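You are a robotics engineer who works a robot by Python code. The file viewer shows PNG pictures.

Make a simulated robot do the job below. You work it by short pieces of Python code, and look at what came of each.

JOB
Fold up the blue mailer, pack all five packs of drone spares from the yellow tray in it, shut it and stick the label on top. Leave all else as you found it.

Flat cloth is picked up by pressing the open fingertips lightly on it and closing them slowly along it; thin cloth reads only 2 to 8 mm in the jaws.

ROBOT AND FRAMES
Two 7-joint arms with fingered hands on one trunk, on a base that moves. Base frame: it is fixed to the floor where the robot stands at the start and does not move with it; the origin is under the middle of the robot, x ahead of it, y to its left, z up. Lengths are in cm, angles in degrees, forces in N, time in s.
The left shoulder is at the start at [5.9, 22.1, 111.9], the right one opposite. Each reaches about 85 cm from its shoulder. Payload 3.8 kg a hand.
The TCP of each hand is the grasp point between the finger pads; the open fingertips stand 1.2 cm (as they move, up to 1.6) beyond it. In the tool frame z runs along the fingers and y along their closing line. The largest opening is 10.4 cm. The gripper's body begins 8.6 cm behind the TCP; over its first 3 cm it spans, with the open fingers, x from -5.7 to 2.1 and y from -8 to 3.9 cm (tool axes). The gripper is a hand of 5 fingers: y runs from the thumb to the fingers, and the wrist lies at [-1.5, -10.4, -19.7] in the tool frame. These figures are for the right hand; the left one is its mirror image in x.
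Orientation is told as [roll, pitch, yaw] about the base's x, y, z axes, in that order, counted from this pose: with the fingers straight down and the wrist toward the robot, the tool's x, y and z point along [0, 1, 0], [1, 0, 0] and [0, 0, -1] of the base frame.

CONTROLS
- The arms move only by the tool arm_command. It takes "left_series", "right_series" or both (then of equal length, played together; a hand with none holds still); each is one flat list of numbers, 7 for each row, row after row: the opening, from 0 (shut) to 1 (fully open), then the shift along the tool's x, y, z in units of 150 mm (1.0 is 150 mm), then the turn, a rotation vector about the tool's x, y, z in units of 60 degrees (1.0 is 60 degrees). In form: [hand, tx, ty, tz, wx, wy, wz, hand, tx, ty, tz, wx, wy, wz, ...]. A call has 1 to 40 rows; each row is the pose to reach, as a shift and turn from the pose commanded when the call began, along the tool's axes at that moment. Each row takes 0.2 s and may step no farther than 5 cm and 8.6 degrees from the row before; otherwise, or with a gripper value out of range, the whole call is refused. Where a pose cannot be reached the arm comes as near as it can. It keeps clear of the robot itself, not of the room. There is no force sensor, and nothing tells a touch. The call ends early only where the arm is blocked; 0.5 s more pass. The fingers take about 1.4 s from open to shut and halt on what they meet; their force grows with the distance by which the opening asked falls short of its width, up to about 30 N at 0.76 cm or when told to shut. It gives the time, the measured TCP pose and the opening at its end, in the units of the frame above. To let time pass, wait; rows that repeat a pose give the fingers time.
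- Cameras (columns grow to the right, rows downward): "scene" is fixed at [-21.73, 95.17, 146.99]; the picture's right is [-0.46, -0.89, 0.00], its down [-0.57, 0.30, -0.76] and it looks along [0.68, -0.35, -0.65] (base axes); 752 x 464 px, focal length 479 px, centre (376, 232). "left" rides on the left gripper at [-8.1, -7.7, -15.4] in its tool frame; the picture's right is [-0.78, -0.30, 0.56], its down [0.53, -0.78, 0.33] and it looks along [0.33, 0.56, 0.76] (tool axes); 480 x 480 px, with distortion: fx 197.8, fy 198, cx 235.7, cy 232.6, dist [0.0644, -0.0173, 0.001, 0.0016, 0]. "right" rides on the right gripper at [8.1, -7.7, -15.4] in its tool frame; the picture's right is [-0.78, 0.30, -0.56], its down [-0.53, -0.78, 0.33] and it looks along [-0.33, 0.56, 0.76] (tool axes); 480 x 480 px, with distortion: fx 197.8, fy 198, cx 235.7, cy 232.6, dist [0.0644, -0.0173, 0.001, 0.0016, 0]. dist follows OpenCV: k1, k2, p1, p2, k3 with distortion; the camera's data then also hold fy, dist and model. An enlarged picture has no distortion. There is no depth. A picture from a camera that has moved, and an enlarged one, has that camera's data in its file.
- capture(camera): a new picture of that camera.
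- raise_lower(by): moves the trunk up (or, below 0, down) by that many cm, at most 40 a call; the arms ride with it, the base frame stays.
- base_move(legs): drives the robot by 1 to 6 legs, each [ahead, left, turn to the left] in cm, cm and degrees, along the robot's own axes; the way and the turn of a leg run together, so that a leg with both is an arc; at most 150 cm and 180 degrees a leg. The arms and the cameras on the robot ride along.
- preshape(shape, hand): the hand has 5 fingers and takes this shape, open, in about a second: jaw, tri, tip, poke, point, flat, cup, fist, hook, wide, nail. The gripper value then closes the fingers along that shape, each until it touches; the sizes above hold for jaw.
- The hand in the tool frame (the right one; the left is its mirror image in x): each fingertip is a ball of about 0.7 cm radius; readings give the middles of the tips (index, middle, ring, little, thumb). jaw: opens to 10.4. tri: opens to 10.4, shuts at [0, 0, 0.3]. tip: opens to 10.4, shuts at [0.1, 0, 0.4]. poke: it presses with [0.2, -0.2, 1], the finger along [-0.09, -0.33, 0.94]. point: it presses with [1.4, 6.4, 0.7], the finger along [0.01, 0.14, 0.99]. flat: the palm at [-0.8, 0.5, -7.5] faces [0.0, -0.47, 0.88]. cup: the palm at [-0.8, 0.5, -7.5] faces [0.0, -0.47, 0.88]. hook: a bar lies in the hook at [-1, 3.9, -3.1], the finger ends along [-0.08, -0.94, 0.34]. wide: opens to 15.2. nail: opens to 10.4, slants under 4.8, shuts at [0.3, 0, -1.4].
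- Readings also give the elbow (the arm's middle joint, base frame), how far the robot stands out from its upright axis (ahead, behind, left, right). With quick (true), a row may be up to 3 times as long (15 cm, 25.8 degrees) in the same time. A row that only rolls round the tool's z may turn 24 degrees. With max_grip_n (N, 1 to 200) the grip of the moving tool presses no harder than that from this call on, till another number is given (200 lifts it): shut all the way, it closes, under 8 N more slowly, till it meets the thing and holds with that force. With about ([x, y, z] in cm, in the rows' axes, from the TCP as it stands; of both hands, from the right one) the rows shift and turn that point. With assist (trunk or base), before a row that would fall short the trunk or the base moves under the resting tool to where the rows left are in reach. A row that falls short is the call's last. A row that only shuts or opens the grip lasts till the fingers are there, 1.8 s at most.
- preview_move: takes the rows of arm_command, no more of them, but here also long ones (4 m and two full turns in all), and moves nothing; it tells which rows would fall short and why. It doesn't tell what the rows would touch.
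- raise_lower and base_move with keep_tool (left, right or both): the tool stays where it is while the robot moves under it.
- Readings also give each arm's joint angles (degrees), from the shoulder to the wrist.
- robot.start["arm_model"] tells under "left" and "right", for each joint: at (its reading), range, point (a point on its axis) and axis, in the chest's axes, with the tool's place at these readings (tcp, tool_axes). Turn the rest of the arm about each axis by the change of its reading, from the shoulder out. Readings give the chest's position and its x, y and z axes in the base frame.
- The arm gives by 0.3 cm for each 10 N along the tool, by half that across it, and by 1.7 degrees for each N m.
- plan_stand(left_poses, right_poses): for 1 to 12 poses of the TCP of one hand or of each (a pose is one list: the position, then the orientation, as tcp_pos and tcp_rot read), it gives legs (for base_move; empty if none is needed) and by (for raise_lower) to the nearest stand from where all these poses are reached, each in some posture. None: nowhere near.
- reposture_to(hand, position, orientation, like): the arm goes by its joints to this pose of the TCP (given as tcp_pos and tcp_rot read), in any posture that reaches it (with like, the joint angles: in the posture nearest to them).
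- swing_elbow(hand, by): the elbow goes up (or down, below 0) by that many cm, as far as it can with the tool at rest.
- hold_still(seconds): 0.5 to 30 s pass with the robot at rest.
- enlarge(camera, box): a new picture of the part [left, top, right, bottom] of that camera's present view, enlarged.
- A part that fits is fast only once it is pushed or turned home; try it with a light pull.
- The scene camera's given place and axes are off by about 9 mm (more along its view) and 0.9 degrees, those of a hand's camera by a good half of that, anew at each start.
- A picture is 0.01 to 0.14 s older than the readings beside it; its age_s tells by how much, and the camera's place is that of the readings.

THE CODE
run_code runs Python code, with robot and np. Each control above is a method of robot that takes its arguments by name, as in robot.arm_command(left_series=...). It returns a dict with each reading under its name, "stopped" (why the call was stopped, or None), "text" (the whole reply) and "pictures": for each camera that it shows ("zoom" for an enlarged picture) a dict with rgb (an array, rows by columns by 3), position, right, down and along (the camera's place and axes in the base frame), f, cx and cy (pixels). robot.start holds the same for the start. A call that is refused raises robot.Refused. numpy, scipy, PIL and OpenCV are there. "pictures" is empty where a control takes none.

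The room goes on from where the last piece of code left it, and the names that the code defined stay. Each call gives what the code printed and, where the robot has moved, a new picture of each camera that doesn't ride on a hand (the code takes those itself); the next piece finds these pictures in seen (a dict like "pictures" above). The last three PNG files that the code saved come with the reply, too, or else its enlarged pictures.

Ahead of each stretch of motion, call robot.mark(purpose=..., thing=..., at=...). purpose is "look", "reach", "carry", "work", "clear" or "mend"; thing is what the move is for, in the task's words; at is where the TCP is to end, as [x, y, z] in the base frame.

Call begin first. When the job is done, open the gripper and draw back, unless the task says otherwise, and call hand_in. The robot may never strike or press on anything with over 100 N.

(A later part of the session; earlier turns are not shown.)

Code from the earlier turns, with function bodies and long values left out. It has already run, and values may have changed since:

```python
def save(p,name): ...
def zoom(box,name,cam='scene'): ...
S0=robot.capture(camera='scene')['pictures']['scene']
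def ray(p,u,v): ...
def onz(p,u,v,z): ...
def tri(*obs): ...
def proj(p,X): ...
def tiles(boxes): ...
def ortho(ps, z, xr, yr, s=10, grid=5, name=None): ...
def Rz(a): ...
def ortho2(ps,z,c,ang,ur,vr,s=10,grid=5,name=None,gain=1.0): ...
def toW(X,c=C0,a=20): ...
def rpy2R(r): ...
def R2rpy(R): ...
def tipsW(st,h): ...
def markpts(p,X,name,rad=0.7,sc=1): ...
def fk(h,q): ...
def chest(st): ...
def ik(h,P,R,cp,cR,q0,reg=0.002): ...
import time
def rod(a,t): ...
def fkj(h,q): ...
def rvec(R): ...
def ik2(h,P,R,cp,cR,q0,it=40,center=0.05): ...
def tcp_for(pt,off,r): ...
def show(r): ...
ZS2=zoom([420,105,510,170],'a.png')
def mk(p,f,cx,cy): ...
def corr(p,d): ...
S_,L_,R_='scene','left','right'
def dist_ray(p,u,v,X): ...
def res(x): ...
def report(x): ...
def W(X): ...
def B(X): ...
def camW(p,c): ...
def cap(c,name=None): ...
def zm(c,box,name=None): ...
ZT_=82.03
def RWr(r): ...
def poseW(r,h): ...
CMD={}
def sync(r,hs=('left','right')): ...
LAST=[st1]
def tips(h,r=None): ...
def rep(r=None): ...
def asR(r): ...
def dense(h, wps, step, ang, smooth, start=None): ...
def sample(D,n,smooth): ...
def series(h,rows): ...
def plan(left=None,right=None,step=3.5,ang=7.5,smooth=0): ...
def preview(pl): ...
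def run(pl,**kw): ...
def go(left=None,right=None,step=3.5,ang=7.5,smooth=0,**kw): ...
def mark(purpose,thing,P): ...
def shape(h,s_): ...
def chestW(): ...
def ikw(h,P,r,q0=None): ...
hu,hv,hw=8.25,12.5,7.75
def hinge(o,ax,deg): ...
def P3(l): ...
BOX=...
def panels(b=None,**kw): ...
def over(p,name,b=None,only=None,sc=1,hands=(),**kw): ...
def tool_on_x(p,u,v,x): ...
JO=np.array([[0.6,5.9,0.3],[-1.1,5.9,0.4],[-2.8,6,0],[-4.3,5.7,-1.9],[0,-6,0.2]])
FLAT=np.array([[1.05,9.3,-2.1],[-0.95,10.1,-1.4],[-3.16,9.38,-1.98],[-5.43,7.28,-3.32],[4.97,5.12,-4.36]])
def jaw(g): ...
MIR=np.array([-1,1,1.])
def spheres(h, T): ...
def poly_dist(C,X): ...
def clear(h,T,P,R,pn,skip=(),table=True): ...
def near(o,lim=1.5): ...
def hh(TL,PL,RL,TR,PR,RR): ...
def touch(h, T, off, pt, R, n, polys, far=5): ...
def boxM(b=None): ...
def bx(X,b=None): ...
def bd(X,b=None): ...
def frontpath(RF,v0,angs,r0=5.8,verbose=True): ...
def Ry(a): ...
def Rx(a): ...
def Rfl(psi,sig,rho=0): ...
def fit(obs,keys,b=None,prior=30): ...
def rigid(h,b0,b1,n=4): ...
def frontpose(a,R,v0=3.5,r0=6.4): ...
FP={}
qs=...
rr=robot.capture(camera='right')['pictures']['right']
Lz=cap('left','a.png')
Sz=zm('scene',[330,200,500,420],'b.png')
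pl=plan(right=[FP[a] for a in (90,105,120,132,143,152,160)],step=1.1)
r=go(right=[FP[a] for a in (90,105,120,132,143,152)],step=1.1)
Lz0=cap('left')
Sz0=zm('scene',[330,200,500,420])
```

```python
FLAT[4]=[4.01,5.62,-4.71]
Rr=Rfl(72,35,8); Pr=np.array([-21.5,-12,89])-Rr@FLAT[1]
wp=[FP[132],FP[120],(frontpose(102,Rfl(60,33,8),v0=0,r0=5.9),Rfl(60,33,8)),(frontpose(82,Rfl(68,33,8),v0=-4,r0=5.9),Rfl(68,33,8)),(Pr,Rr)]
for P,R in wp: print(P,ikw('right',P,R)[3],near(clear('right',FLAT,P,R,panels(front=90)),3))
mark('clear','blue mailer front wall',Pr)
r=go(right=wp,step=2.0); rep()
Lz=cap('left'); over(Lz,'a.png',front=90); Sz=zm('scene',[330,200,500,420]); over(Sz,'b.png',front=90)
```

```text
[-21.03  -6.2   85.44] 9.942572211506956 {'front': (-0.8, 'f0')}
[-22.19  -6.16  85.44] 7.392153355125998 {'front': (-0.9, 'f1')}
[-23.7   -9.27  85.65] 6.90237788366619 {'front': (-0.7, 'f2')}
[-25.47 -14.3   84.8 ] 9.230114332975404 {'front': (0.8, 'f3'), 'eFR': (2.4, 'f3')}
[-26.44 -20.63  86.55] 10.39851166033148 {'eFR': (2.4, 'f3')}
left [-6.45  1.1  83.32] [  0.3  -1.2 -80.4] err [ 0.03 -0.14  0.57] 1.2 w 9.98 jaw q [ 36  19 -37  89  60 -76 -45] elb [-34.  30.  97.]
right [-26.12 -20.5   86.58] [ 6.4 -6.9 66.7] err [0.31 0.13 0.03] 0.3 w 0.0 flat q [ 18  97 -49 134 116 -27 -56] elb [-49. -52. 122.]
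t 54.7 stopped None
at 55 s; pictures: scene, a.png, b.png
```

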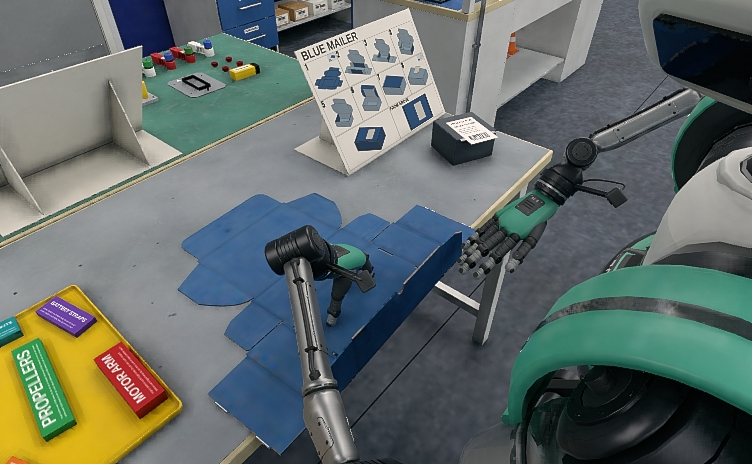

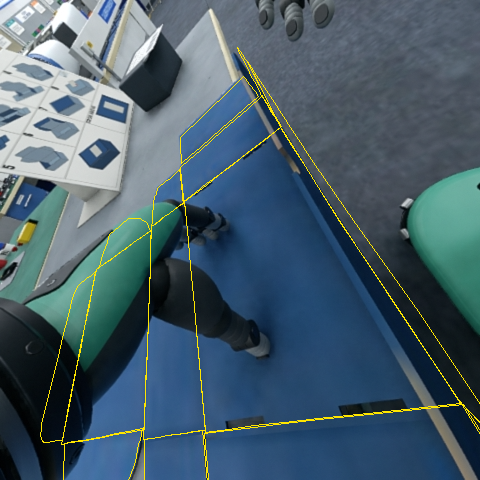

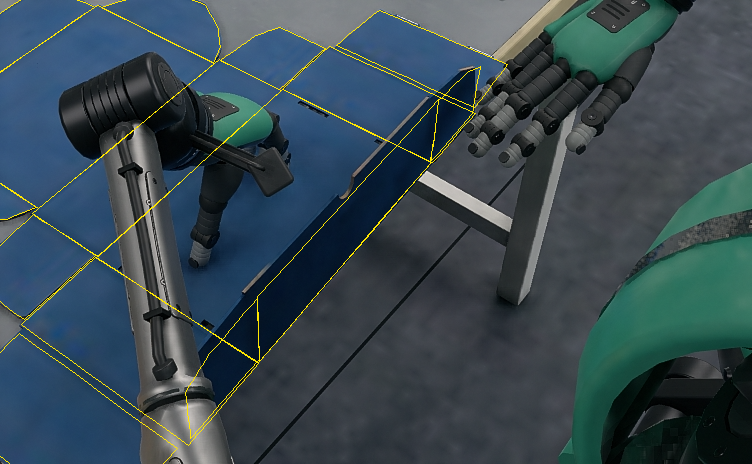

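```python
Sz2=zm('scene',[150,185,470,445]); 
f=fit([(Sz,'front',2,243,291),(Sz,'front',1,431,97),(Sz,'eFR',2,476,67)],['front'],dict(BOX,front=97)); BOX.update(f)
over(Sz2,'a.png'); over(cap('right'),'b.png')
```

```text
{'front': 96.19} res [0.33 0.11 0.3 ]
at 55 s; pictures: a.png, b.png
```

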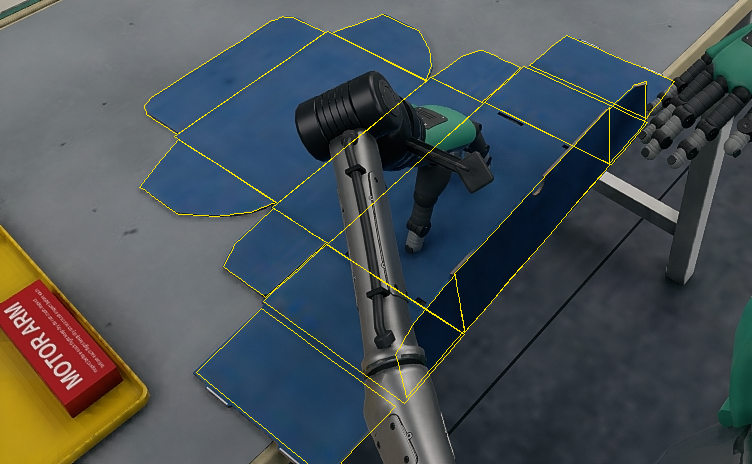

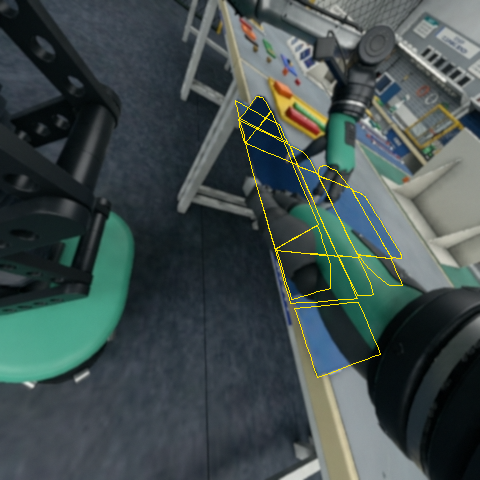

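```python
import itertools
def backpose(a,R,r0,v0,b=None,lid=0,e=15,d=20):
    b=b or BOX; t=np.radians(a); ed=np.array([np.cos(t),0,np.sin(t)]); n=np.array([np.sin(t),0,-np.cos(t)])
    pn=panels(b,back=a,lid=lid,eBR=e,dR=d)
    C,r,lb=spheres('right',FLAT); P=bx(np.array([hu,v0,0])+ed*r0,b)-R@FLAT[1]; Cw=C@R.T; nw=bd(n,b)
    lo,hi=-1,12
    for _ in range(12):
        m=(lo+hi)/2; X=P+nw*m+Cw; Xb=(X-boxM(b)[1])@boxM(b)[0]
        sd=(Xb-[hu,0,0])@n; ex=np.maximum(np.abs(Xb[:,1])-12.0,0); dd=np.where(ex>0,np.where(ex<r,sd-np.sqrt(np.maximum(r*r-ex*ex,0)),9),sd-r)-0.08
        if dd.min()>0: hi=m
        else: lo=m
    i=dd.argmin(); cr=(Xb[i]-[hu,0,0])@ed
    return P+nw*hi,pn,(str(lb[i]),round(float(cr),1),round(float(Xb[i,1]),1))
def sidepen(P,R,pn,name,nrm):
    # signed clearance to a flap, for spheres over it
    C,r,lb=spheres('right',FLAT); X=P+C@R.T; Q=pn[name]; n=np.cross(Q[1]-Q[0],Q[2]-Q[1]); n/=np.linalg.norm(n); n*=np.sign(n@nrm)
    d=poly_dist(X,Q); s_=(X-Q[0])@n; d=np.where((s_<0)&(np.abs(d-np.abs(s_))<1e-6),s_,d)-r; i=d.argmin(); return round(float(d[i]),1),str(lb[i])
t0=time.time()
for a in (25,45,65,90,115,133):
    t=np.radians(a); nrm=bd([np.sin(t),0,-np.cos(t)]); ok=[]
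    for psi,sg,ro in itertools.product((90,100,110),(18,30,45,60),(-25,0,25,50,75)):
        R=Rfl(psi,sg,ro); P,pn,ct=backpose(a,R,6.8,-8.5,e=25 if a<95 else 0,d=30)
        e_,d_=sidepen(P,R,pn,'eBR',nrm),sidepen(P,R,pn,'dR',nrm); o=clear('right',FLAT,P,R,{k:pn[k] for k in ('sR','iR')}); m=min(o['table'][0],o['sR'][0],o['iR'][0])
        sc=min(e_[0],d_[0],m-0.2)
        if 4.3<ct[1]<9.5: ok.append((sc,psi,sg,ro,ct,e_,d_,m))
    ok.sort(key=lambda x:-min(x[0],0.3)+x[1]*0.01); print(a); [print('   ',x) for x in ok[:6]]
print(time.time()-t0)
```

```text
25
    (-0.2, 110, 18, 0, ('f0', 6.5, -12.3), (-0.1, 'f0'), (0.8, 'f0'), -0.0)
    (-0.5, 100, 18, 0, ('f0', 6.0, -12.0), (-0.2, 'f0'), (1.0, 'f1'), -0.3)
    (-0.6000000000000001, 100, 18, -25, ('f0', 5.7, -12.3), (-0.2, 'f0'), (0.2, 'f2'), -0.4)
    (-0.8, 90, 18, 0, ('f0', 5.5, -12.5), (-0.2, 'th'), (1.4, 'f1'), -0.6)
    (-0.8, 90, 30, -25, ('f0', 5.6, -12.4), (-0.6, 'palm'), (0.2, 'f3'), -0.6)
    (-0.8999999999999999, 90, 30, 0, ('f0', 6.1, -12.7), (-0.3, 'palm'), (1.2, 'f0'), -0.7)
45
    (-0.1, 100, 18, -25, ('f0', 6.1, -12.3), (-0.1, 'f0'), (0.8, 'f1'), 1.7)
    (-0.1, 100, 45, -25, ('f0', 8.2, -12.7), (0.0, 'f0'), (-0.1, 'palm'), 1.2)
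    (0.0, 110, 45, -25, ('f0', 8.2, -12.4), (0.2, 'f0'), (0.0, 'f0'), 1.7)
    (-0.3, 90, 18, -25, ('f0', 5.9, -12.7), (-0.3, 'f0'), (1.0, 'f1'), 1.3)
    (-0.3, 90, 30, -25, ('f0', 6.5, -12.4), (-0.3, 'f0'), (0.8, 'f0'), 1.4)
    (-0.1, 110, 18, -25, ('f0', 6.6, -12.5), (-0.1, 'f0'), (0.7, 'f1'), 2.1)
65
    (0.2, 90, 30, 25, ('th', 8.5, -12.2), (0.5, 'th'), (0.2, 'th'), 2.2)
    (0.1, 90, 60, 0, ('th', 9.3, -11.9), (1.0, 'th'), (0.1, 'th'), 2.4)
    (0.2, 100, 60, 0, ('th', 9.0, -12.3), (0.8, 'th'), (0.2, 'th'), 2.7)
    (-0.0, 90, 45, 0, ('th', 7.8, -12.5), (-0.0, 'th'), (0.2, 'th'), 2.7)
    (0.2, 110, 45, -25, ('f0', 9.0, -12.4), (0.2, 'th'), (0.2, 'f0'), 4.4)
    (0.1, 110, 18, 25, ('f0', 7.2, -9.7), (0.3, 'th'), (0.1, 'th'), 3.4)
90
    (0.2, 110, 18, -25, ('f0', 6.3, -10.2), (0.2, 'th'), (0.6, 'f0'), 5.1)
    (0.2, 110, 30, -25, ('f0', 6.6, -10.3), (0.2, 'th'), (0.3, 'f0'), 6.1)
    (0.2, 110, 45, -25, ('f0', 6.9, -10.3), (0.8, 'f0'), (0.2, 'f0'), 6.3)
    (-0.1, 90, 18, 0, ('f0', 8.2, -11.7), (-0.1, 'th'), (0.1, 'f0'), 6.3)
    (-0.0, 110, 30, 0, ('f0', 7.3, -10.0), (0.9, 'th'), (-0.0, 'th'), 6.3)
    (-0.2, 100, 18, 0, ('f0', 7.1, -9.7), (-0.2, 'th'), (0.2, 'f0'), 6.3)
115
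    (0.7, 90, 60, 75, ('f1', 6.8, -8.5), (0.7, 'f3'), (0.8, 'f2'), 5.7)
    (0.4, 100, 30, -25, ('f0', 7.3, -10.0), (0.7, 'th'), (0.4, 'th'), 6.4)
    (0.3, 100, 30, 75, ('f1', 6.8, -8.5), (0.3, 'f3'), (1.0, 'f1'), 3.6)
    (0.5, 100, 45, -25, ('f0', 7.6, -10.1), (1.5, 'f0'), (0.5, 'th'), 6.6)
    (1.0, 100, 45, 75, ('f1', 6.8, -8.5), (1.0, 'f3'), (1.3, 'f2'), 5.0)
    (0.5, 100, 60, -25, ('f0', 7.9, -10.0), (1.9, 'f0'), (0.5, 'th'), 6.5)
133
    (0.7, 90, 30, 50, ('f1', 6.8, -8.5), (0.7, 'f3'), (1.0, 'f1'), 3.2)
    (0.4, 90, 45, -25, ('f0', 8.2, -9.7), (2.0, 'f0'), (0.4, 'th'), 5.8)
    (0.5, 90, 45, 25, ('f0', 9.0, -8.5), (2.5, 'f1'), (0.5, 'th'), 5.2)
    (1.5, 90, 45, 50, ('f1', 6.8, -8.5), (1.5, 'f2'), (1.6, 'f1'), 4.4)
    (0.7, 90, 60, -25, ('f0', 8.4, -9.7), (2.4, 'f0'), (0.7, 'th'), 5.7)
    (1.6, 90, 60, 25, ('f0', 9.0, -8.2), (3.1, 'f1'), (1.6, 'th'), 5.3)
3.098383665084839
at 55 s; pictures: none, as the robot has not moved
```

```python
BP={}
for a,(psi,sg,ro,r0,v0) in {20:(92,19,0,9.5,-9.5),32:(93,21,0,9.8,-9),45:(94,25,3,10,-8.5),60:(95,30,10,10,-8.5),75:(96,35,25,9.3,-8.5),90:(97,42,45,8.2,-8.5),102:(97,46,58,7.2,-8),114:(95,50,62,6.8,-8),124:(92,52,58,6.6,-8),133:(90,54,52,6.5,-8),142:(88,56,45,6.5,-8)}.items():
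    R=Rfl(psi,sg,ro); t=np.radians(a); nrm=bd([np.sin(t),0,-np.cos(t)]); P,pn,ct=backpose(a,R,r0,v0,e=15 if a<95 else 0,d=35); BP[a]=(P,R)
    print(a,P,ct,sidepen(P,R,pn,'eBR',nrm),sidepen(P,R,pn,'dR',nrm),clear('right',FLAT,P,R,{k:pn[k] for k in ('sR',)}),'wrist',P+R@[-1.5,-10.4,-19.7])
c,Rc=chestW(); print(c)
Rs=Ry(-24)@RWr([0,0,-87]); 
for dx,dz in ((0,0),(6,-3),(8,0),(8,-4)):
    cc=c+[dx-0.3*dz,0,dz]; qs=np.array([60,35,-40,60,100,-80,-80.]); o=[]
    for a in BP: qs,er,_,mg=ik2('right',*BP[a],cc,Rc,qs); o.append((a,round(er,1),round(mg)))
    print(dx,dz,o); print('   left',[(round(x[1],1),round(x[3])) for x in [ik2('left',P,R,cc,Rc,LAST[0]['left_joint angles']) for P,R in (([-14.4,1.3,82.5],Rs),([-9.5,1.3,83],Ry(-15)@RWr([0,0,-84])))]])
```

```text
20 [ 10.08 -18.47  77.72] ('f0', 8.1, -12.8) (-0.5, 'th') (0.1, 'f0') {'sR': (4.1, 'th'), 'table': (0.2, 'f1')} wrist [ 12.19 -35.68  91.79]
32 [ 10.47 -18.14  79.61] ('f0', 8.9, -12.2) (-0.9, 'th') (0.2, 'f0') {'sR': (5.4, 'th'), 'table': (1.8, 'f1')} wrist [ 12.85 -34.81  94.28]
45 [ 10.03 -17.99  82.19] ('f0', 10.3, -12.3) (-0.0, 'th') (0.1, 'th') {'sR': (7.1, 'th'), 'table': (3.7, 'f1')} wrist [ 13.02 -33.56  97.91]
60 [  7.87 -18.39  85.62] ('f0', 11.6, -12.0) (2.2, 'th') (-1.4, 'th') {'sR': (9.4, 'th'), 'table': (6.1, 'f1')} wrist [ 11.93 -32.55 102.4 ]
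75 [  6.27 -18.36  87.83] ('th', 12.5, -12.3) (4.1, 'th') (0.2, 'th') {'sR': (10.8, 'f0'), 'table': (6.5, 'f2')} wrist [ 12.27 -31.3  105.  ]
90 [  0.36 -17.84  91.2 ] ('th', 14.2, -10.8) (4.9, 'f0') (0.2, 'th') {'sR': (9.4, 'f2'), 'table': (7.1, 'f2')} wrist [  8.34 -29.56 108.44]
102 [ -4.48 -16.53  92.17] ('th', 14.4, -9.2) (3.3, 'f2') (0.3, 'th') {'sR': (6.9, 'f2'), 'table': (6.4, 'f2')} wrist [  4.3  -28.06 109.16]
114 [ -7.89 -15.94  91.99] ('f0', 9.0, -7.4) (1.8, 'f2') (0.7, 'th') {'sR': (5.7, 'f3'), 'table': (5.5, 'f2')} wrist [  0.58 -26.93 109.47]
124 [ -9.1  -15.92  91.24] ('f1', 6.6, -8.0) (1.7, 'f3') (1.7, 'f2') {'sR': (5.3, 'f2'), 'table': (4.9, 'f2')} wrist [ -1.42 -26.32 109.44]
133 [ -9.77 -16.2   90.42] ('f1', 6.5, -8.0) (1.9, 'f3') (2.0, 'f2') {'sR': (4.9, 'f2'), 'table': (4.5, 'f2')} wrist [ -2.79 -25.62 109.42]
142 [-10.27 -16.57  89.55] ('f1', 6.5, -8.0) (2.2, 'f2') (2.4, 'f2') {'sR': (4.5, 'f2'), 'table': (4.0, 'f2')} wrist [ -4.06 -24.87 109.33]
[-54.6   -0.17 120.75]
0 0 [(20, np.float64(6.9), 21), (32, np.float64(6.4), 21), (45, np.float64(5.3), 21), (60, np.float64(3.2), 21), (75, np.float64(2.8), 21), (90, np.float64(0.0), 19), (102, np.float64(0.0), 25), (114, np.float64(0.0), 30), (124, np.float64(0.0), 33), (133, np.float64(0.0), 35), (142, np.float64(0.0), 37)]
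   left [(np.float64(0.0), 25), (np.float64(0.0), 38)]
6 -3 [(20, np.float64(0.5), 9), (32, np.float64(0.1), 10), (45, np.float64(0.0), 25), (60, np.float64(0.0), 26), (75, np.float64(0.0), 25), (90, np.float64(0.0), 26), (102, np.float64(0.0), 30), (114, np.float64(0.0), 33), (124, np.float64(0.0), 36), (133, np.float64(0.0), 37), (142, np.float64(0.0), 34)]
   left [(np.float64(0.0), 9), (np.float64(0.0), 21)]
8 0 [(20, np.float64(0.8), 9), (32, np.float64(0.2), 9), (45, np.float64(0.0), 27), (60, np.float64(0.0), 28), (75, np.float64(0.0), 27), (90, np.float64(0.0), 28), (102, np.float64(0.0), 32), (114, np.float64(0.0), 35), (124, np.float64(0.0), 38), (133, np.float64(0.0), 36), (142, np.float64(0.0), 33)]
   left [(np.float64(0.0), 11), (np.float64(0.0), 22)]
8 -4 [(20, np.float64(0.0), 28), (32, np.float64(0.0), 28), (45, np.float64(0.0), 28), (60, np.float64(0.0), 29), (75, np.float64(0.0), 27), (90, np.float64(0.0), 28), (102, np.float64(0.0), 31), (114, np.float64(0.0), 34), (124, np.float64(0.0), 35), (133, np.float64(0.0), 31), (142, np.float64(0.0), 28)]
   left [(np.float64(0.0), 4), (np.float64(0.0), 15)]
at 55 s; pictures: none, as the robot has not moved
```

```python
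Rs0=Ry(-4)@RWr([0,0,-87]); Ps0=np.array([-13.85,1.2,84.3])
print('left clear',near(clear('left',jaw(1),Ps0-[0,0,1],Rs0,panels(),skip=('base',),table=False),2))
Ra=Rfl(88,38,-3); ta=np.array([0.8,-25.5,90.5])
wr=[(np.array([-21,-20,92.5])-Rfl(78,36,4)@FLAT[1],Rfl(78,36,4)),(np.array([-11,-25.5,93])-Rfl(84,37,0)@FLAT[1],Rfl(84,37,0)),(ta-Ra@FLAT[1],Ra)]
pl=plan(left=[([-6.6,1.2,84.8],None,None,0.8),([-11.5,1.2,85],),(Ps0+[0.4,0,0.3],Rs0)],right=wr,smooth=1)
print([min(v[0] for v in clear('right',FLAT,P,R,panels()).values()) for P,R,g in pl['right']]); preview(pl)
```

```text
left clear {'front': (-0.9, 'f0')}
[3.4, 4.3, 4.7, 4.3, 4.0, 4.5, 5.8, 6.8, 8.5, 8.1, 7.5]
11 rows: every row is in reach
left fingertips at the last pose, as now bent (base frame): [[26.5, 63.8, 84.3], [28.0, 64.6, 84.3], [29.5, 65.2, 84.8], [30.7, 66.1, 86.8], [21.9, 74.8, 84.4]]
right fingertips at the last pose, as now bent (base frame): [[46.3, 48.9, 91.1], [47.9, 50.9, 91.1], [50.4, 50.7, 91.2], [53.1, 49.4, 92.4], [45.1, 44.1, 93.3]]
at 55 s; pictures: scene
```

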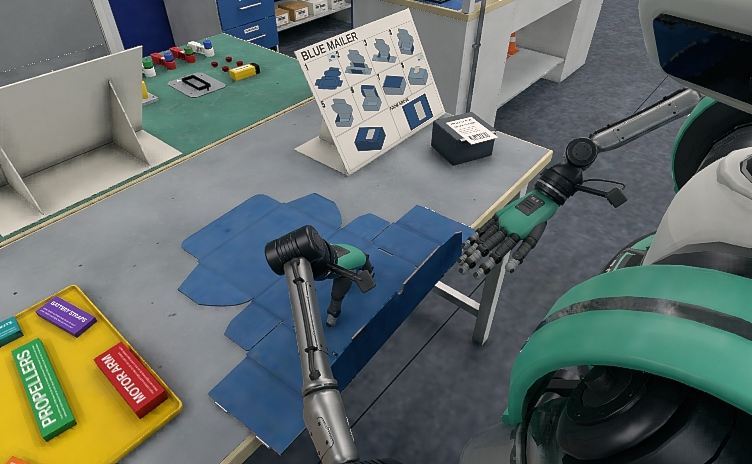

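```python
TH=np.array([0.02,-5.9,0.17])
Rs0=RWr([0,-14,-60]); th0=np.array([-14.35,6.0,83.1])
def tiltpose(tau,press=0.0):
    piv=np.array([-12,0,82.03]); D=Ry(-tau); R=Ry(-tau/2)@Rs0; t=piv+D@(th0-[0,0,press]-piv); return t-R@TH,R
def tilted(tau,b=None,**kw):
    piv=np.array([-12,0,82.03]); D=Ry(-tau); return {k:(v-piv)@D.T+piv for k,v in panels(b,**kw).items()}
for tau in (0,10,20): 
    P,R=tiltpose(tau); C,r_,lb=spheres('left',jaw(1)); X=P+C@R.T; m=lb!='th'
    print(tau,near(clear('left',jaw(1),P,R,tilted(tau),table=False),2),'fingers over base',(poly_dist(X[m],tilted(tau)['base'])-r_[m]).min())
P,R=tiltpose(0); Ps0=P+[0.2,0,0.9]
pl=plan(left=[([-6.6,1.2,84.8],None,None,0.8),(Ps0+[1.5,0,0.6],Rs0),(Ps0,Rs0)],right=wr,smooth=1)
print([min(v[0] for v in clear('left',jaw(1),P,R,panels(),table=False).values()) for P,R,g in pl['left']])
mark('reach','blue mailer back wall',wr[-1][0]+[8,0,0])
r=run(pl); rep()
r=robot.base_move(legs=[[8,0,0]],keep_tool='left'); LAST[0]=r; sync(r,('right',)); rep(); print(r['text'][:150]); print(chestW()[0],tips('left')[4],tips('right')[1])
Sz=zm('scene',[150,165,500,445]); over(Sz,'a.png')
```

```text
0 {'base': (-0.1, 'th'), 'front': (0.0, 'th')} fingers over base 2.831510351032594
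10 {'base': (-0.1, 'th'), 'front': (0.6, 'th')} fingers over base 2.238610100115431
20 {'base': (-0.1, 'th'), 'front': (1.1, 'th')} fingers over base 1.6301947953899634
[-0.2, 0.3, 0.7, 1.2, 1.5, 1.5, 1.5, 1.4, 1.4, 1.2, 0.2]
left [-11.4    1.11  85.57] [  0.2 -13.6 -60.1] err [-0.08  0.04 -0.02] 0.4 w 10.17 jaw q [ 14  25 -29 115  47 -62 -24] elb [-44.  33.  94.]
right [ -0.03 -35.42  88.19] [-2.5 -3.8 89.9] err [ 0.06  0.06 -0.18] 0.2 w 0.0 flat q [ 60  46 -45  50 101 -90 -96] elb [-32. -42. 110.]
t 57.6 stopped None
left [-11.73   1.1   85.61] [  0.1 -13.6 -60.1] err [-0.4   0.03  0.02] 0.4 w 10.17 jaw q [  1  30 -29 130  41 -60 -19] elb [-42.  36.  94.]
right [  7.73 -35.52  88.08] [-2.5 -3.8 89.9] err [0. 0. 0.] 0.0 w 0.0 flat q [ 60  46 -45  51 102 -90 -96] elb [-24. -42. 110.]
t 60.5 stopped None
t: 60.5
left_tcp_pos: [26.11, 70.07, 85.61]
left_tcp_rot: [0.1, -13.6, -37.3]
left_grip_width: 10.17
left_shape: jaw
left_fingertips: [[-0.64, 5.87, 0
[-46.92  -0.25 120.76] [-14.61   6.12  84.15] [  8.73 -25.06  90.85]
at 60 s; pictures: scene, a.png
```

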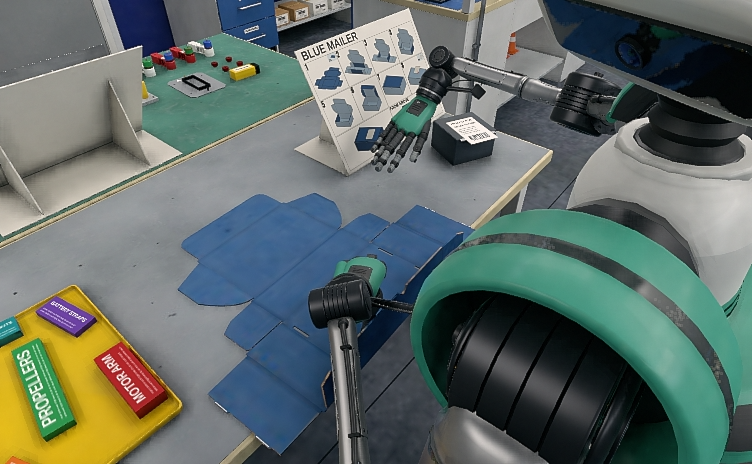

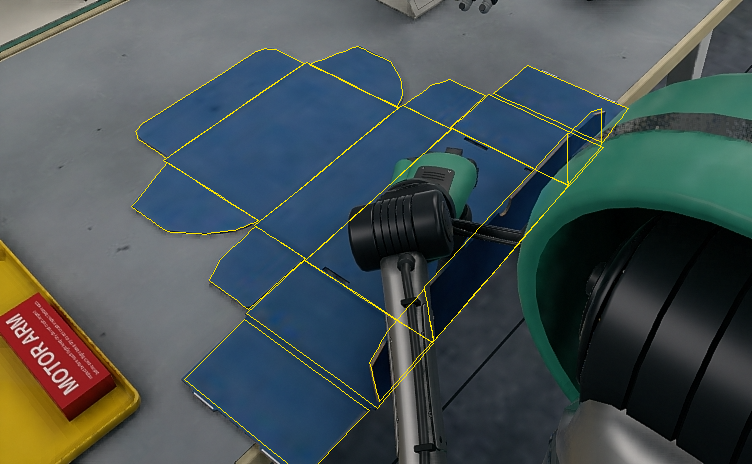

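```python
import re
def cmdcheck(h):
    r=robot.preview_move(**{h+'_series':[float(CMD[h][2]),0,0,0,0,0,0]})
    Tb=np.array(eval(re.search(r'\(base frame\): (\[\[.*\]\])',r['text']).group(1)))
    d=W(Tb)-(CMD[h][0]+np.array(LAST[0][h+'_fingertips'])@CMD[h][1].T); return d.mean(0),np.abs(d-d.mean(0)).max()
for h in ('left','right'):
    d,e=cmdcheck(h); print(h,d,e); CMD[h][0]=CMD[h][0]+d
pl=plan(left=[tiltpose(0,0.0)+(None,0.5)]+[tiltpose(t,0.2) for t in (4,8,12,16,20)],step=0.25,ang=1.5); print(len(pl['left']))
mark('work','tip the blue mailer over the table edge',pl['left'][-1][0])
r=run(pl); rep(); print(tips('left'))
Sz=zm('scene',[150,140,500,445],'a.png'); Rz_=cap('right','b.png'); Lz=cap('left','c.png')
```

```text
left [-0.35  0.04 -0.04] 0.10853460698309733
right [-0.03 -0.06  0.08] 0.1283332728567971
9
left [-12.04   1.    84.23] [  9.3 -18.3 -62.8] err [-0.04 -0.06  0.13] 0.6 w 10.17 jaw q [ -6  32 -30 132  33 -48 -24] elb [-46.  36.  95.]
right [  7.64 -35.59  88.19] [-2.4 -3.9 89.9] err [-0.07 -0.01  0.03] 0.1 w 0.0 flat q [ 60  46 -45  51 102 -90 -96] elb [-24. -42. 110.]
t 62.7 stopped None
[[ -9.95  -4.33  85.68]
 [ -8.45  -3.52  85.86]
 [ -7.23  -2.63  86.51]
 [ -6.47  -1.24  88.56]
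 [-14.52   5.96  82.22]]
at 63 s; pictures: scene, a.png, b.png, c.png
```

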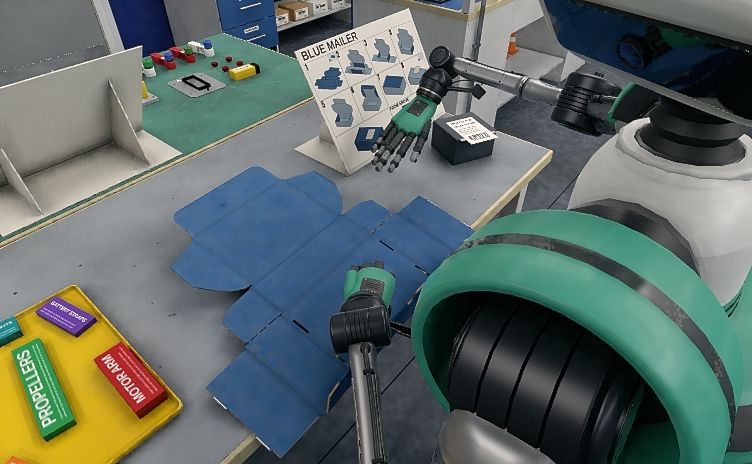

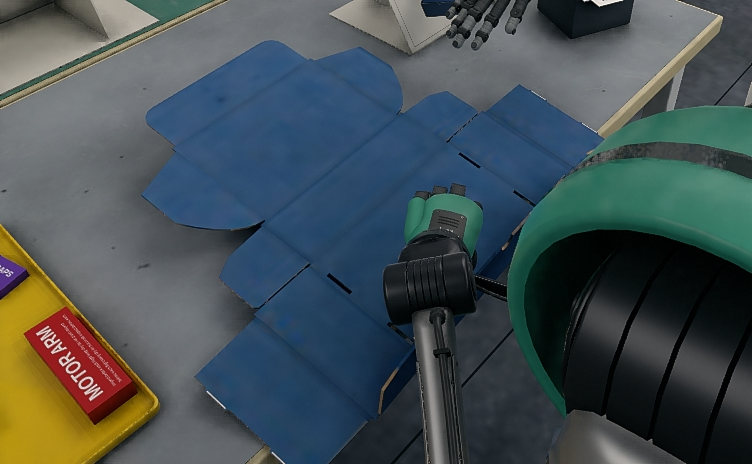

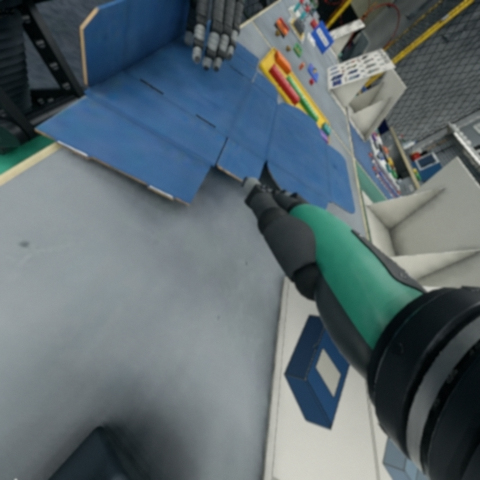

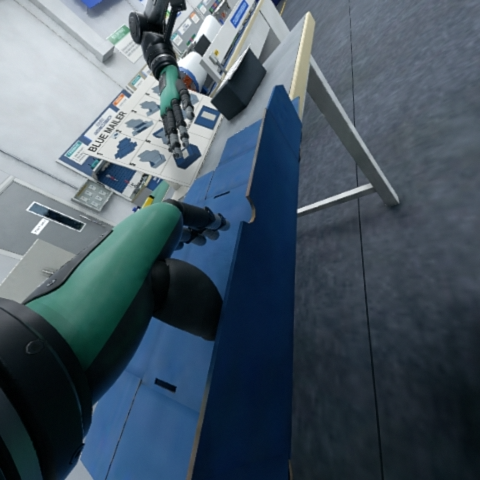

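```python
Rz2=zm('right',[130,90,370,260],'b.png')
obs=[(Sz,'iR',2,519,85),(Sz,'iL',2,195,377),(Sz,'dL',4,141,195),(Sz,'dR',4,359,47),(Sz,'eBR',3,446,91),(Sz,'eBL',2,219,275),(Rz_,'iR',2,190,203),(Rz_,'iR',1,35,128),(Rz_,'dR',4,331,213),(Rz_,'sR',2,217,163),(Sz,'lid',2,173,151)]
TB=dict(BOX,tilt=15,z=83.3); TB.update(fit(obs,['u','v','z','yaw','tilt','back','lid'],TB)); over(Sz,'a.png',TB); over(Rz2,'b.png',TB)
pn=panels(TB); print(pn['eBR'],pn['dR'],pn['iR'],pn['base'])
```

```text
{'u': -8.72, 'v': -1.01, 'z': 83.51, 'yaw': 4.31, 'tilt': 12.18, 'back': 18.78, 'lid': -27.91} res [0.17 0.45 0.15 0.52 1.92 0.31 0.31 0.22 1.09 0.66 0.31]
[[  0.47 -12.85  85.38]
 [  1.06 -20.58  85.38]
 [  5.97 -20.21  88.34]
 [  6.81 -17.64  88.95]
 [  6.76 -12.38  89.16]] [[  7.03 -11.61  89.25]
 [  8.31 -13.97  89.31]
 [ 10.67 -16.1   89.42]
 [ 14.22 -17.93  89.6 ]
 [ 20.29 -17.48  89.93]
 [ 22.27 -10.46  90.06]] [[-14.82 -22.83  81.84]
 [-13.91 -30.33  81.92]
 [  0.81 -29.22  85.1 ]
 [  0.58 -21.67  85.18]] [[-15.81 -14.23  81.77]
 [  0.27 -13.02  85.25]
 [ -1.63  12.21  85.25]
 [-17.71  11.    81.77]]
at 63 s; pictures: a.png, b.png
```

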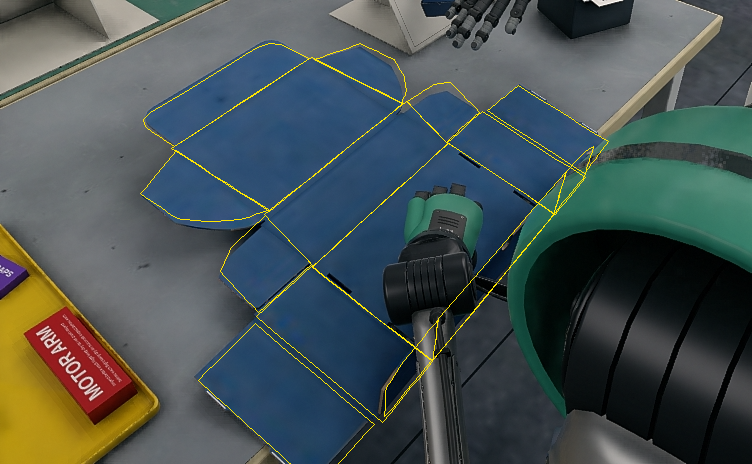

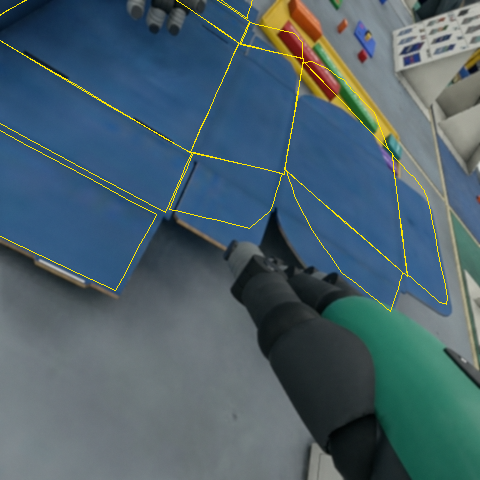

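```python
obs=[(Sz,'iR',2,519,85),(Sz,'iL',2,195,377),(Sz,'dL',4,141,195),(Sz,'dR',4,359,47),(Sz,'eBR',2,446,91),(Sz,'eBL',2,219,275),(Rz2,'iR',2,117,294),(Rz_,'iR',1,35,128),(Rz2,'sR',2,165,213),(Rz2,'lid',0,276,205),(Sz,'lid',2,173,151),(Sz,'lid',0,401,113),(Sz,'lid',3,262,224)]
TB=dict(BOX,tilt=15,z=83.3); TB.update(fit(obs,['u','v','z','yaw','tilt','back','lid','sL','sR'],TB)); over(Sz,'a.png',TB); over(Rz2,'b.png',TB)
pn=panels(TB); print(pn['eBR'],pn['dR'],pn['iR'],pn['base'])
```

```text
{'u': -8.35, 'v': -1.15, 'z': 83.86, 'yaw': 3.57, 'tilt': 12.05, 'back': -4.65, 'lid': 0.54, 'sL': -3.51, 'sR': -1.09} res [0.09 0.05 0.1  0.28 0.11 0.17 0.13 0.22 0.18 0.41 0.3  0.46 0.62]
[[  0.73 -13.11  85.61]
 [  1.21 -20.84  85.61]
 [  6.9  -20.49  86.36]
 [  7.93 -17.92  86.51]
 [  8.   -12.65  86.56]] [[  8.3  -11.88  86.61]
 [  9.54 -14.26  86.76]
 [ 11.86 -16.42  87.06]
 [ 15.35 -18.31  87.53]
 [ 21.38 -17.93  88.38]
 [ 23.43 -10.94  88.72]] [[-14.7  -22.89  82.05]
 [-13.86 -30.4   81.98]
 [  0.88 -29.48  85.14]
 [  0.72 -21.92  85.35]] [[-15.61 -14.28  82.14]
 [  0.49 -13.27  85.58]
 [ -1.09  11.98  85.58]
 [-17.19  10.97  82.14]]
at 63 s; pictures: a.png, b.png
```

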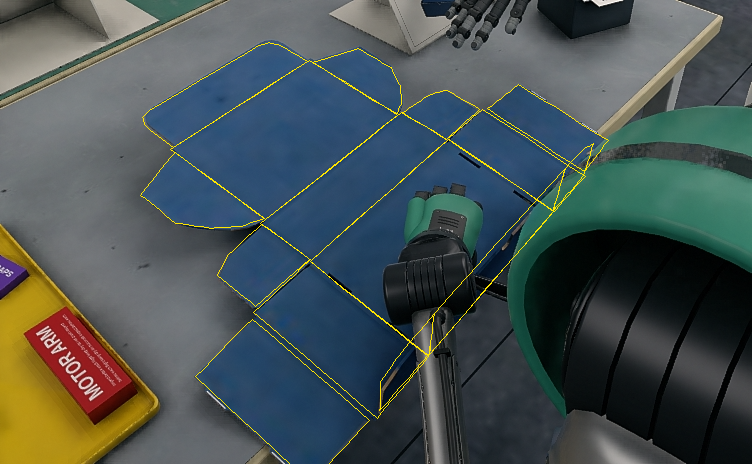

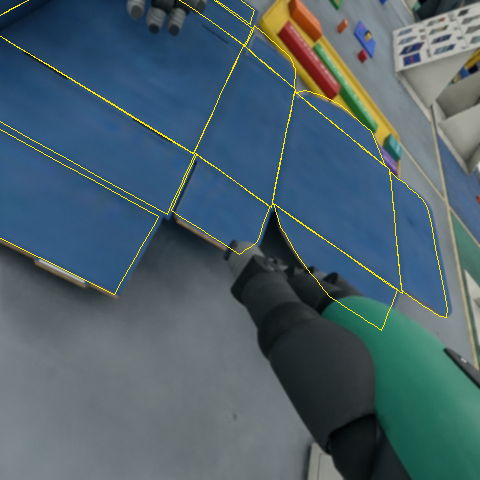

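```python
ZS2w=camW(ZS2,S_); d1,d2,d0=onz(ZS2w,293,433,ZT_),onz(ZS2w,567,363,ZT_),onz(ZS2w,134,292,ZT_); d3=d0+d2-d1; print(d0,d1,d2,d3)
up=np.array([0,0,7.45]); OBS={'dtop':np.array([d0,d1,d2,d3])+up,'dleft':np.array([d0,d1,d1+up,d0+up]),'dfront':np.array([d1,d2,d2+up,d1+up])}
S0w=camW(S0,S_); cl,cr_=onz(S0w,349,175,ZT_),onz(ZS2w,240,58,ZT_); print(cl,cr_)
OBS['card']=np.array([cl,cr_,cr_+[14,0,27],cl+[14,0,27]])
def flatpose(t,psi,sg,ro=0,h='right'):
    R=Rfl(psi,sg,ro) if h=='right' else Rfl(-psi,sg,-ro); return np.array(t,float)-R@(FLAT[1] if h=='right' else FLAT[1]*MIR),R
INS=[flatpose([9.6,-23,86.0],86,34,-3),flatpose([10.2,-19,83.5],86,27,-3),flatpose([10.5,-15,83.2],86,21,-3),flatpose([10.6,-9.5,83.3],87,19,-3)]
qs=np.array(LAST[0]['right_joint angles'])
for P,R in INS:
    qs,er,pts,mg=ikw('right',P,R,qs); print(P,near(clear('right',FLAT,P,R,dict(panels(TB),**OBS)),3),qs.round(0),round(er,1),pts[3].round(0))
pl=plan(right=INS,step=1.8); preview(pl)
```

```text
[ 13.72 -53.18  82.03] [  3.97 -48.82  82.03] [ -1.09 -59.09  82.03] [  8.66 -63.44  82.03]
[ 21.16 -29.    82.03] [ 21.11 -71.51  82.03]
[  8.38 -32.77  83.18] {'eBR': (2.6, 'f0')} [  56.   40.  -42.   42.  101.  -86. -101.] 0.0 [-23. -39. 107.]
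[  9.   -28.35  79.5 ] {'eBR': (1.1, 'f0'), 'table': (0.8, 'f1')} [  56.   30.  -35.   30.   98.  -86. -109.] 0.0 [-21. -35. 106.]
[  9.34 -23.88  78.24] {'eBR': (0.2, 'f0'), 'dR': (2.1, 'f2'), 'table': (0.5, 'f1')} [  56.   23.  -28.   22.   95.  -87. -113.] 0.0 [-20. -32. 105.]
[  9.6  -18.22  78.03] {'back': (0.7, 'f0'), 'lid': (1.1, 'f0'), 'eBR': (-0.7, 'f0'), 'dR': (-0.2, 'f3'), 'iR': (2.2, 'cam'), 'table': (0.6, 'f1')} [  52.   20.  -26.   30.   94.  -84. -108.] 0.0 [-21. -31. 104.]
13 rows: every row is in reach
right fingertips at the last pose, as now bent (base frame): [[49.2, 67.4, 83.6], [50.8, 69.2, 84.0], [53.2, 69.0, 83.8], [56.0, 67.5, 84.2], [48.0, 62.1, 84.3]]
at 63 s; pictures: scene
```

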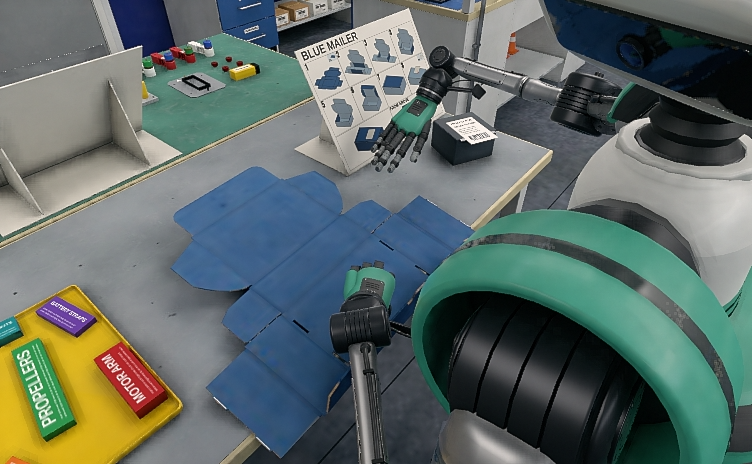

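```python
mark('reach','blue mailer back wall',INS[-1][0])
r=run(pl); rep(); print(tips('right'),r['right_fingertips'])
Sz=zm('scene',[250,130,480,290],'a.png'); Rz_=cap('right','b.png')
```

```text
left [-12.04   1.13  84.34] [  9.3 -18.1 -62.7] err [-0.04  0.07  0.24] 0.7 w 9.15 jaw q [ -6  32 -30 131  33 -48 -24] elb [-45.  36.  95.]
right [  9.41 -18.23  78.14] [ -2.8 -22.9  88.9] err [-0.19 -0.01  0.11] 0.3 w 0.0 flat q [  53   24  -38   33  106  -80 -107] elb [-21. -33. 104.]
t 65.8 stopped None
[[  8.44 -10.34  83.72]
 [ 10.55  -9.28  84.19]
 [ 12.64 -10.37  83.79]
 [ 14.86 -12.98  84.3 ]
 [  5.24 -14.73  84.48]] [[1.02, 9.42, -2.13], [-1.07, 10.62, -2.03], [-3.18, 9.5, -1.97], [-5.52, 7.33, -3.32], [4.01, 5.62, -4.71]]
at 66 s; pictures: scene, a.png, b.png
```

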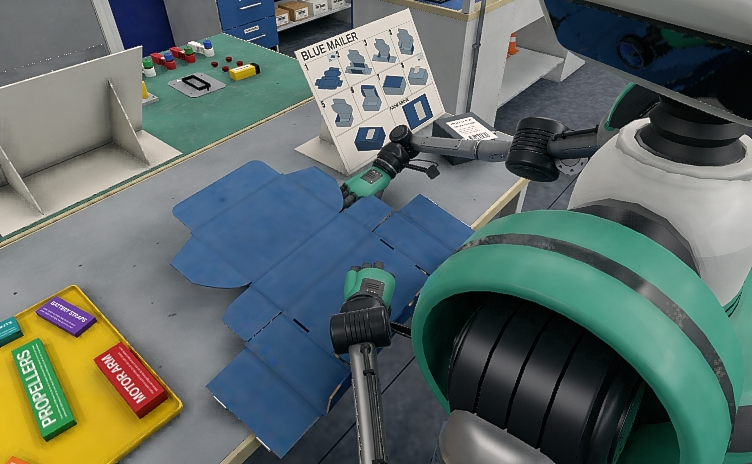

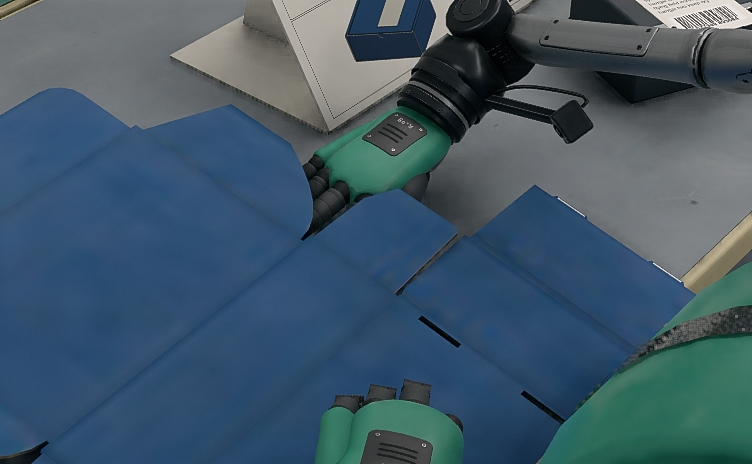

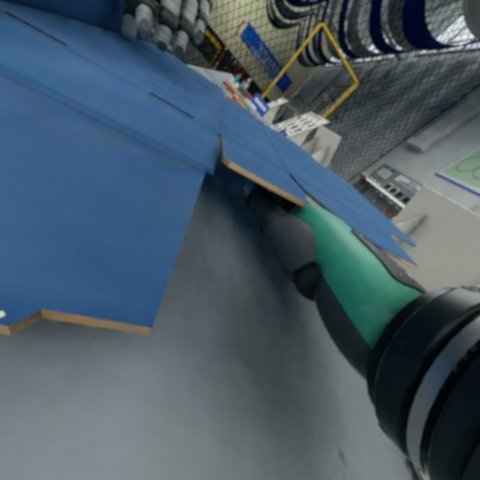

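```python
JOL=JO*MIR
def holdpose(u,v,yaw,roll,press=0.0,h='left'):
    T=JOL if h=='left' else JO
    R=Ry(-roll)@RWr([0,0,yaw]); tw=T@R.T; rad=np.array([.7,.7,.7,.7,.83])
    # level thumb and lowest finger
    for _ in range(3):
        lowf=(tw[:4,2]-rad[:4]).min(); dth=(tw[4,2]-rad[4])-lowf; R=R@Rx(np.degrees(dth/11.8)); tw=T@R.T
    mid=(tw[0]+tw[4])/2; return np.array([u-mid[0],v-mid[1],82.25-(tw[:,2]-rad).min()-press]),R
for u,yaw,roll in ((-8.5,-84,12),(-8.5,-84,22),(-9.3,-84,22),(-9.3,-92,22),(-9,-76,22)):
    P,R=holdpose(u,0.5,yaw,roll); print(u,yaw,roll,(P+JOL@R.T)[:,2],ikw('left',P,R)[3].round())
    for a,l in ((110,0),(120,0),(125,-15),(133,-20),(133,-30),(138,-35)):
        o=clear('left',jaw(1),P,R,panels(back=a,lid=l),table=False); print('    ',a,l,{k:o[k] for k in ('back','lid','tuck','front')})
```

```text
-8.5 -84 12 [84.25 84.51 85.26 87.38 83.08] 26.0
     110 0 {'back': (1.4, 'f3'), 'lid': (-0.2, 'wrist'), 'tuck': (0.2, 'wrist'), 'front': (3.6, 'th')}
     120 0 {'back': (0.1, 'f3'), 'lid': (-3.3, 'wrist'), 'tuck': (-1.7, 'wrist'), 'front': (3.6, 'th')}
     125 -15 {'back': (-0.5, 'f3'), 'lid': (-1.8, 'wrist'), 'tuck': (-1.2, 'wrist'), 'front': (3.6, 'th')}
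     133 -20 {'back': (-0.6, 'f3'), 'lid': (-3.5, 'wrist'), 'tuck': (-1.8, 'wrist'), 'front': (3.6, 'th')}
     133 -30 {'back': (-0.6, 'f3'), 'lid': (-1.6, 'palm'), 'tuck': (-0.7, 'wrist'), 'front': (3.6, 'th')}
     138 -35 {'back': (-0.4, 'f2'), 'lid': (-2.2, 'palm'), 'tuck': (-1.1, 'wrist'), 'front': (3.6, 'th')}
-8.5 -84 22 [84.96 85.51 86.52 88.75 83.08] 22.0
     110 0 {'back': (2.1, 'f3'), 'lid': (2.0, 'f3'), 'tuck': (3.5, 'wrist'), 'front': (2.2, 'th')}
     120 0 {'back': (0.8, 'f3'), 'lid': (-0.6, 'ring'), 'tuck': (0.4, 'wrist'), 'front': (2.2, 'th')}
     125 -15 {'back': (0.2, 'f3'), 'lid': (-0.0, 'f3'), 'tuck': (1.8, 'wrist'), 'front': (2.2, 'th')}
     133 -20 {'back': (0.1, 'f3'), 'lid': (-1.2, 'palm'), 'tuck': (0.5, 'wrist'), 'front': (2.2, 'th')}
     133 -30 {'back': (0.1, 'f3'), 'lid': (-0.8, 'f3'), 'tuck': (2.5, 'wrist'), 'front': (2.2, 'th')}
     138 -35 {'back': (-0.2, 'f2'), 'lid': (-1.1, 'f3'), 'tuck': (2.0, 'wrist'), 'front': (2.2, 'th')}
-9.3 -84 22 [84.96 85.51 86.52 88.75 83.08] 20.0
     110 0 {'back': (2.8, 'f3'), 'lid': (2.7, 'f3'), 'tuck': (4.1, 'wrist'), 'front': (1.5, 'th')}
     120 0 {'back': (1.5, 'f3'), 'lid': (0.1, 'ring'), 'tuck': (0.8, 'wrist'), 'front': (1.5, 'th')}
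     125 -15 {'back': (1.0, 'f3'), 'lid': (0.7, 'f3'), 'tuck': (2.4, 'wrist'), 'front': (1.5, 'th')}
     133 -20 {'back': (0.5, 'f3'), 'lid': (-0.6, 'f3'), 'tuck': (1.0, 'wrist'), 'front': (1.5, 'th')}
     133 -30 {'back': (0.5, 'f3'), 'lid': (-0.1, 'f3'), 'tuck': (3.1, 'wrist'), 'front': (1.5, 'th')}
     138 -35 {'back': (0.6, 'f2'), 'lid': (-0.7, 'f3'), 'tuck': (2.6, 'wrist'), 'front': (1.5, 'th')}
-9.3 -92 22 [82.95 83.5  84.48 86.82 85.54] 21.0
     110 0 {'back': (3.4, 'f3'), 'lid': (2.2, 'wrist'), 'tuck': (1.7, 'wrist'), 'front': (1.3, 'f0')}
     120 0 {'back': (2.0, 'f3'), 'lid': (-1.4, 'wrist'), 'tuck': (-3.0, 'wrist'), 'front': (1.3, 'f0')}
     125 -15 {'back': (1.4, 'f3'), 'lid': (0.6, 'wrist'), 'tuck': (-0.3, 'wrist'), 'front': (1.3, 'f0')}
     133 -20 {'back': (0.4, 'f3'), 'lid': (-1.1, 'wrist'), 'tuck': (-2.3, 'wrist'), 'front': (1.3, 'f0')}
     133 -30 {'back': (0.4, 'f3'), 'lid': (0.4, 'f3'), 'tuck': (1.0, 'wrist'), 'front': (1.3, 'f0')}
     138 -35 {'back': (-0.1, 'f3'), 'lid': (-0.2, 'f3'), 'tuck': (0.5, 'wrist'), 'front': (1.3, 'f0')}
-9 -76 22 [89.06 89.6  90.58 92.42 83.08] 24.0
     110 0 {'back': (3.4, 'f2'), 'lid': (1.5, 'f3'), 'tuck': (7.6, 'palm'), 'front': (1.5, 'th')}
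     120 0 {'back': (2.5, 'f2'), 'lid': (-0.6, 'f3'), 'tuck': (5.2, 'ring'), 'front': (1.5, 'th')}
     125 -15 {'back': (2.3, 'f2'), 'lid': (-0.5, 'f3'), 'tuck': (6.2, 'ring'), 'front': (1.5, 'th')}
     133 -20 {'back': (2.3, 'f2'), 'lid': (-1.1, 'f3'), 'tuck': (5.1, 'ring'), 'front': (1.5, 'th')}
     133 -30 {'back': (2.3, 'f2'), 'lid': (-0.8, 'f3'), 'tuck': (6.4, 'ring'), 'front': (1.5, 'th')}
     138 -35 {'back': (2.4, 'f1'), 'lid': (-1.0, 'f3'), 'tuck': (5.8, 'ring'), 'front': (1.5, 'th')}
at 66 s; pictures: none, as the robot has not moved
```

```python
def holdpose(u,v,yaw,roll,press=0.0,h='left'):
    T=JOL if h=='left' else JO
    R=Ry(-roll)@RWr([0,0,yaw]); tw=T@R.T; rad=np.array([.7,.7,.7,.7,.83])
    for _ in range(3):
        lowf=(tw[:4,2]-rad[:4]).min(); dth=(tw[4,2]-rad[4])-lowf; R=R@Rx(-np.degrees(dth/11.8)); tw=T@R.T
    mid=(tw[0]+tw[4])/2; return np.array([u-mid[0],v-mid[1],82.25-(tw[:,2]-rad).min()-press]),R
PH,RH=holdpose(-8.7,0.5,-85,18); print(PH,R2rpy(RH),PH+JOL@RH.T)
for a,l in ((120,0),(133,-25),(133,-35)):
    o=clear('left',jaw(1),PH,RH,panels(back=a,lid=l),table=False); print('    ',a,l,{k:o[k] for k in ('back','lid','tuck','front')})
P10,R10=tiltpose(8,0.0); P0_,R0_=tiltpose(0,-0.9)
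pl=plan(left=[(P10+[0,0,0.1],R10,None,0.4),(P0_+[0.6,0,0],R0_,None,0.7),(PH+[-0.5,0,2.6],RH,None,1.6),(PH+[0,0,1.3],RH,None,1.0),(PH+[0,0,-0.7],RH,None,0.6)],ang=5)
mark('work','hold the blue mailer base down',PH)
r=run(pl); rep(); print(tips('left'),r['left_fingertips'])
Sz=zm('scene',[150,140,500,445]); over(Sz,'a.png',back=15); Lz=cap('left'); over(Lz,'b.png',back=15)
```

```text
[-8.49  0.47 83.35] [ 17.93  -0.72 -84.98] [[-8.45 -5.45 82.95]
 [-6.81 -5.3  83.38]
 [-5.31 -5.26 84.28]
 [-4.5  -4.86 86.55]
 [-8.95  6.45 83.08]]
     120 0 {'back': (0.9, 'f3'), 'lid': (-3.1, 'wrist'), 'tuck': (-2.9, 'wrist'), 'front': (2.4, 'th')}
     133 -25 {'back': (-0.7, 'f3'), 'lid': (-1.4, 'wrist'), 'tuck': (-1.3, 'wrist'), 'front': (2.4, 'th')}
     133 -35 {'back': (-0.7, 'f3'), 'lid': (-0.7, 'f3'), 'tuck': (1.4, 'wrist'), 'front': (2.4, 'th')}
left [-8.47  0.47 83.39] [ 18.5  -1.5 -84.9] err [ 0.02 -0.    0.74] 1.0 w 10.08 jaw q [ 17  31 -42 121  41 -65 -39] elb [-35.  35.  96.]
right [  9.22 -18.16  77.94] [ -2.8 -22.9  88.9] err [-0.38  0.06 -0.09] 0.3 w 0.0 flat q [  52   24  -38   33  106  -80 -107] elb [-21. -33. 104.]
t 69.6 stopped None
[[-8.45 -5.43 83.05]
 [-6.77 -5.21 83.6 ]
 [-5.45 -5.13 84.42]
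 [-4.54 -4.78 86.82]
 [-8.82  6.42 83.19]] [[-0.64, 5.87, 0.31], [1.15, 5.81, 0.32], [2.66, 5.87, -0.03], [4.31, 5.67, -2.02], [0.16, -5.96, 0.1]]
at 70 s; pictures: scene, a.png, b.png
```

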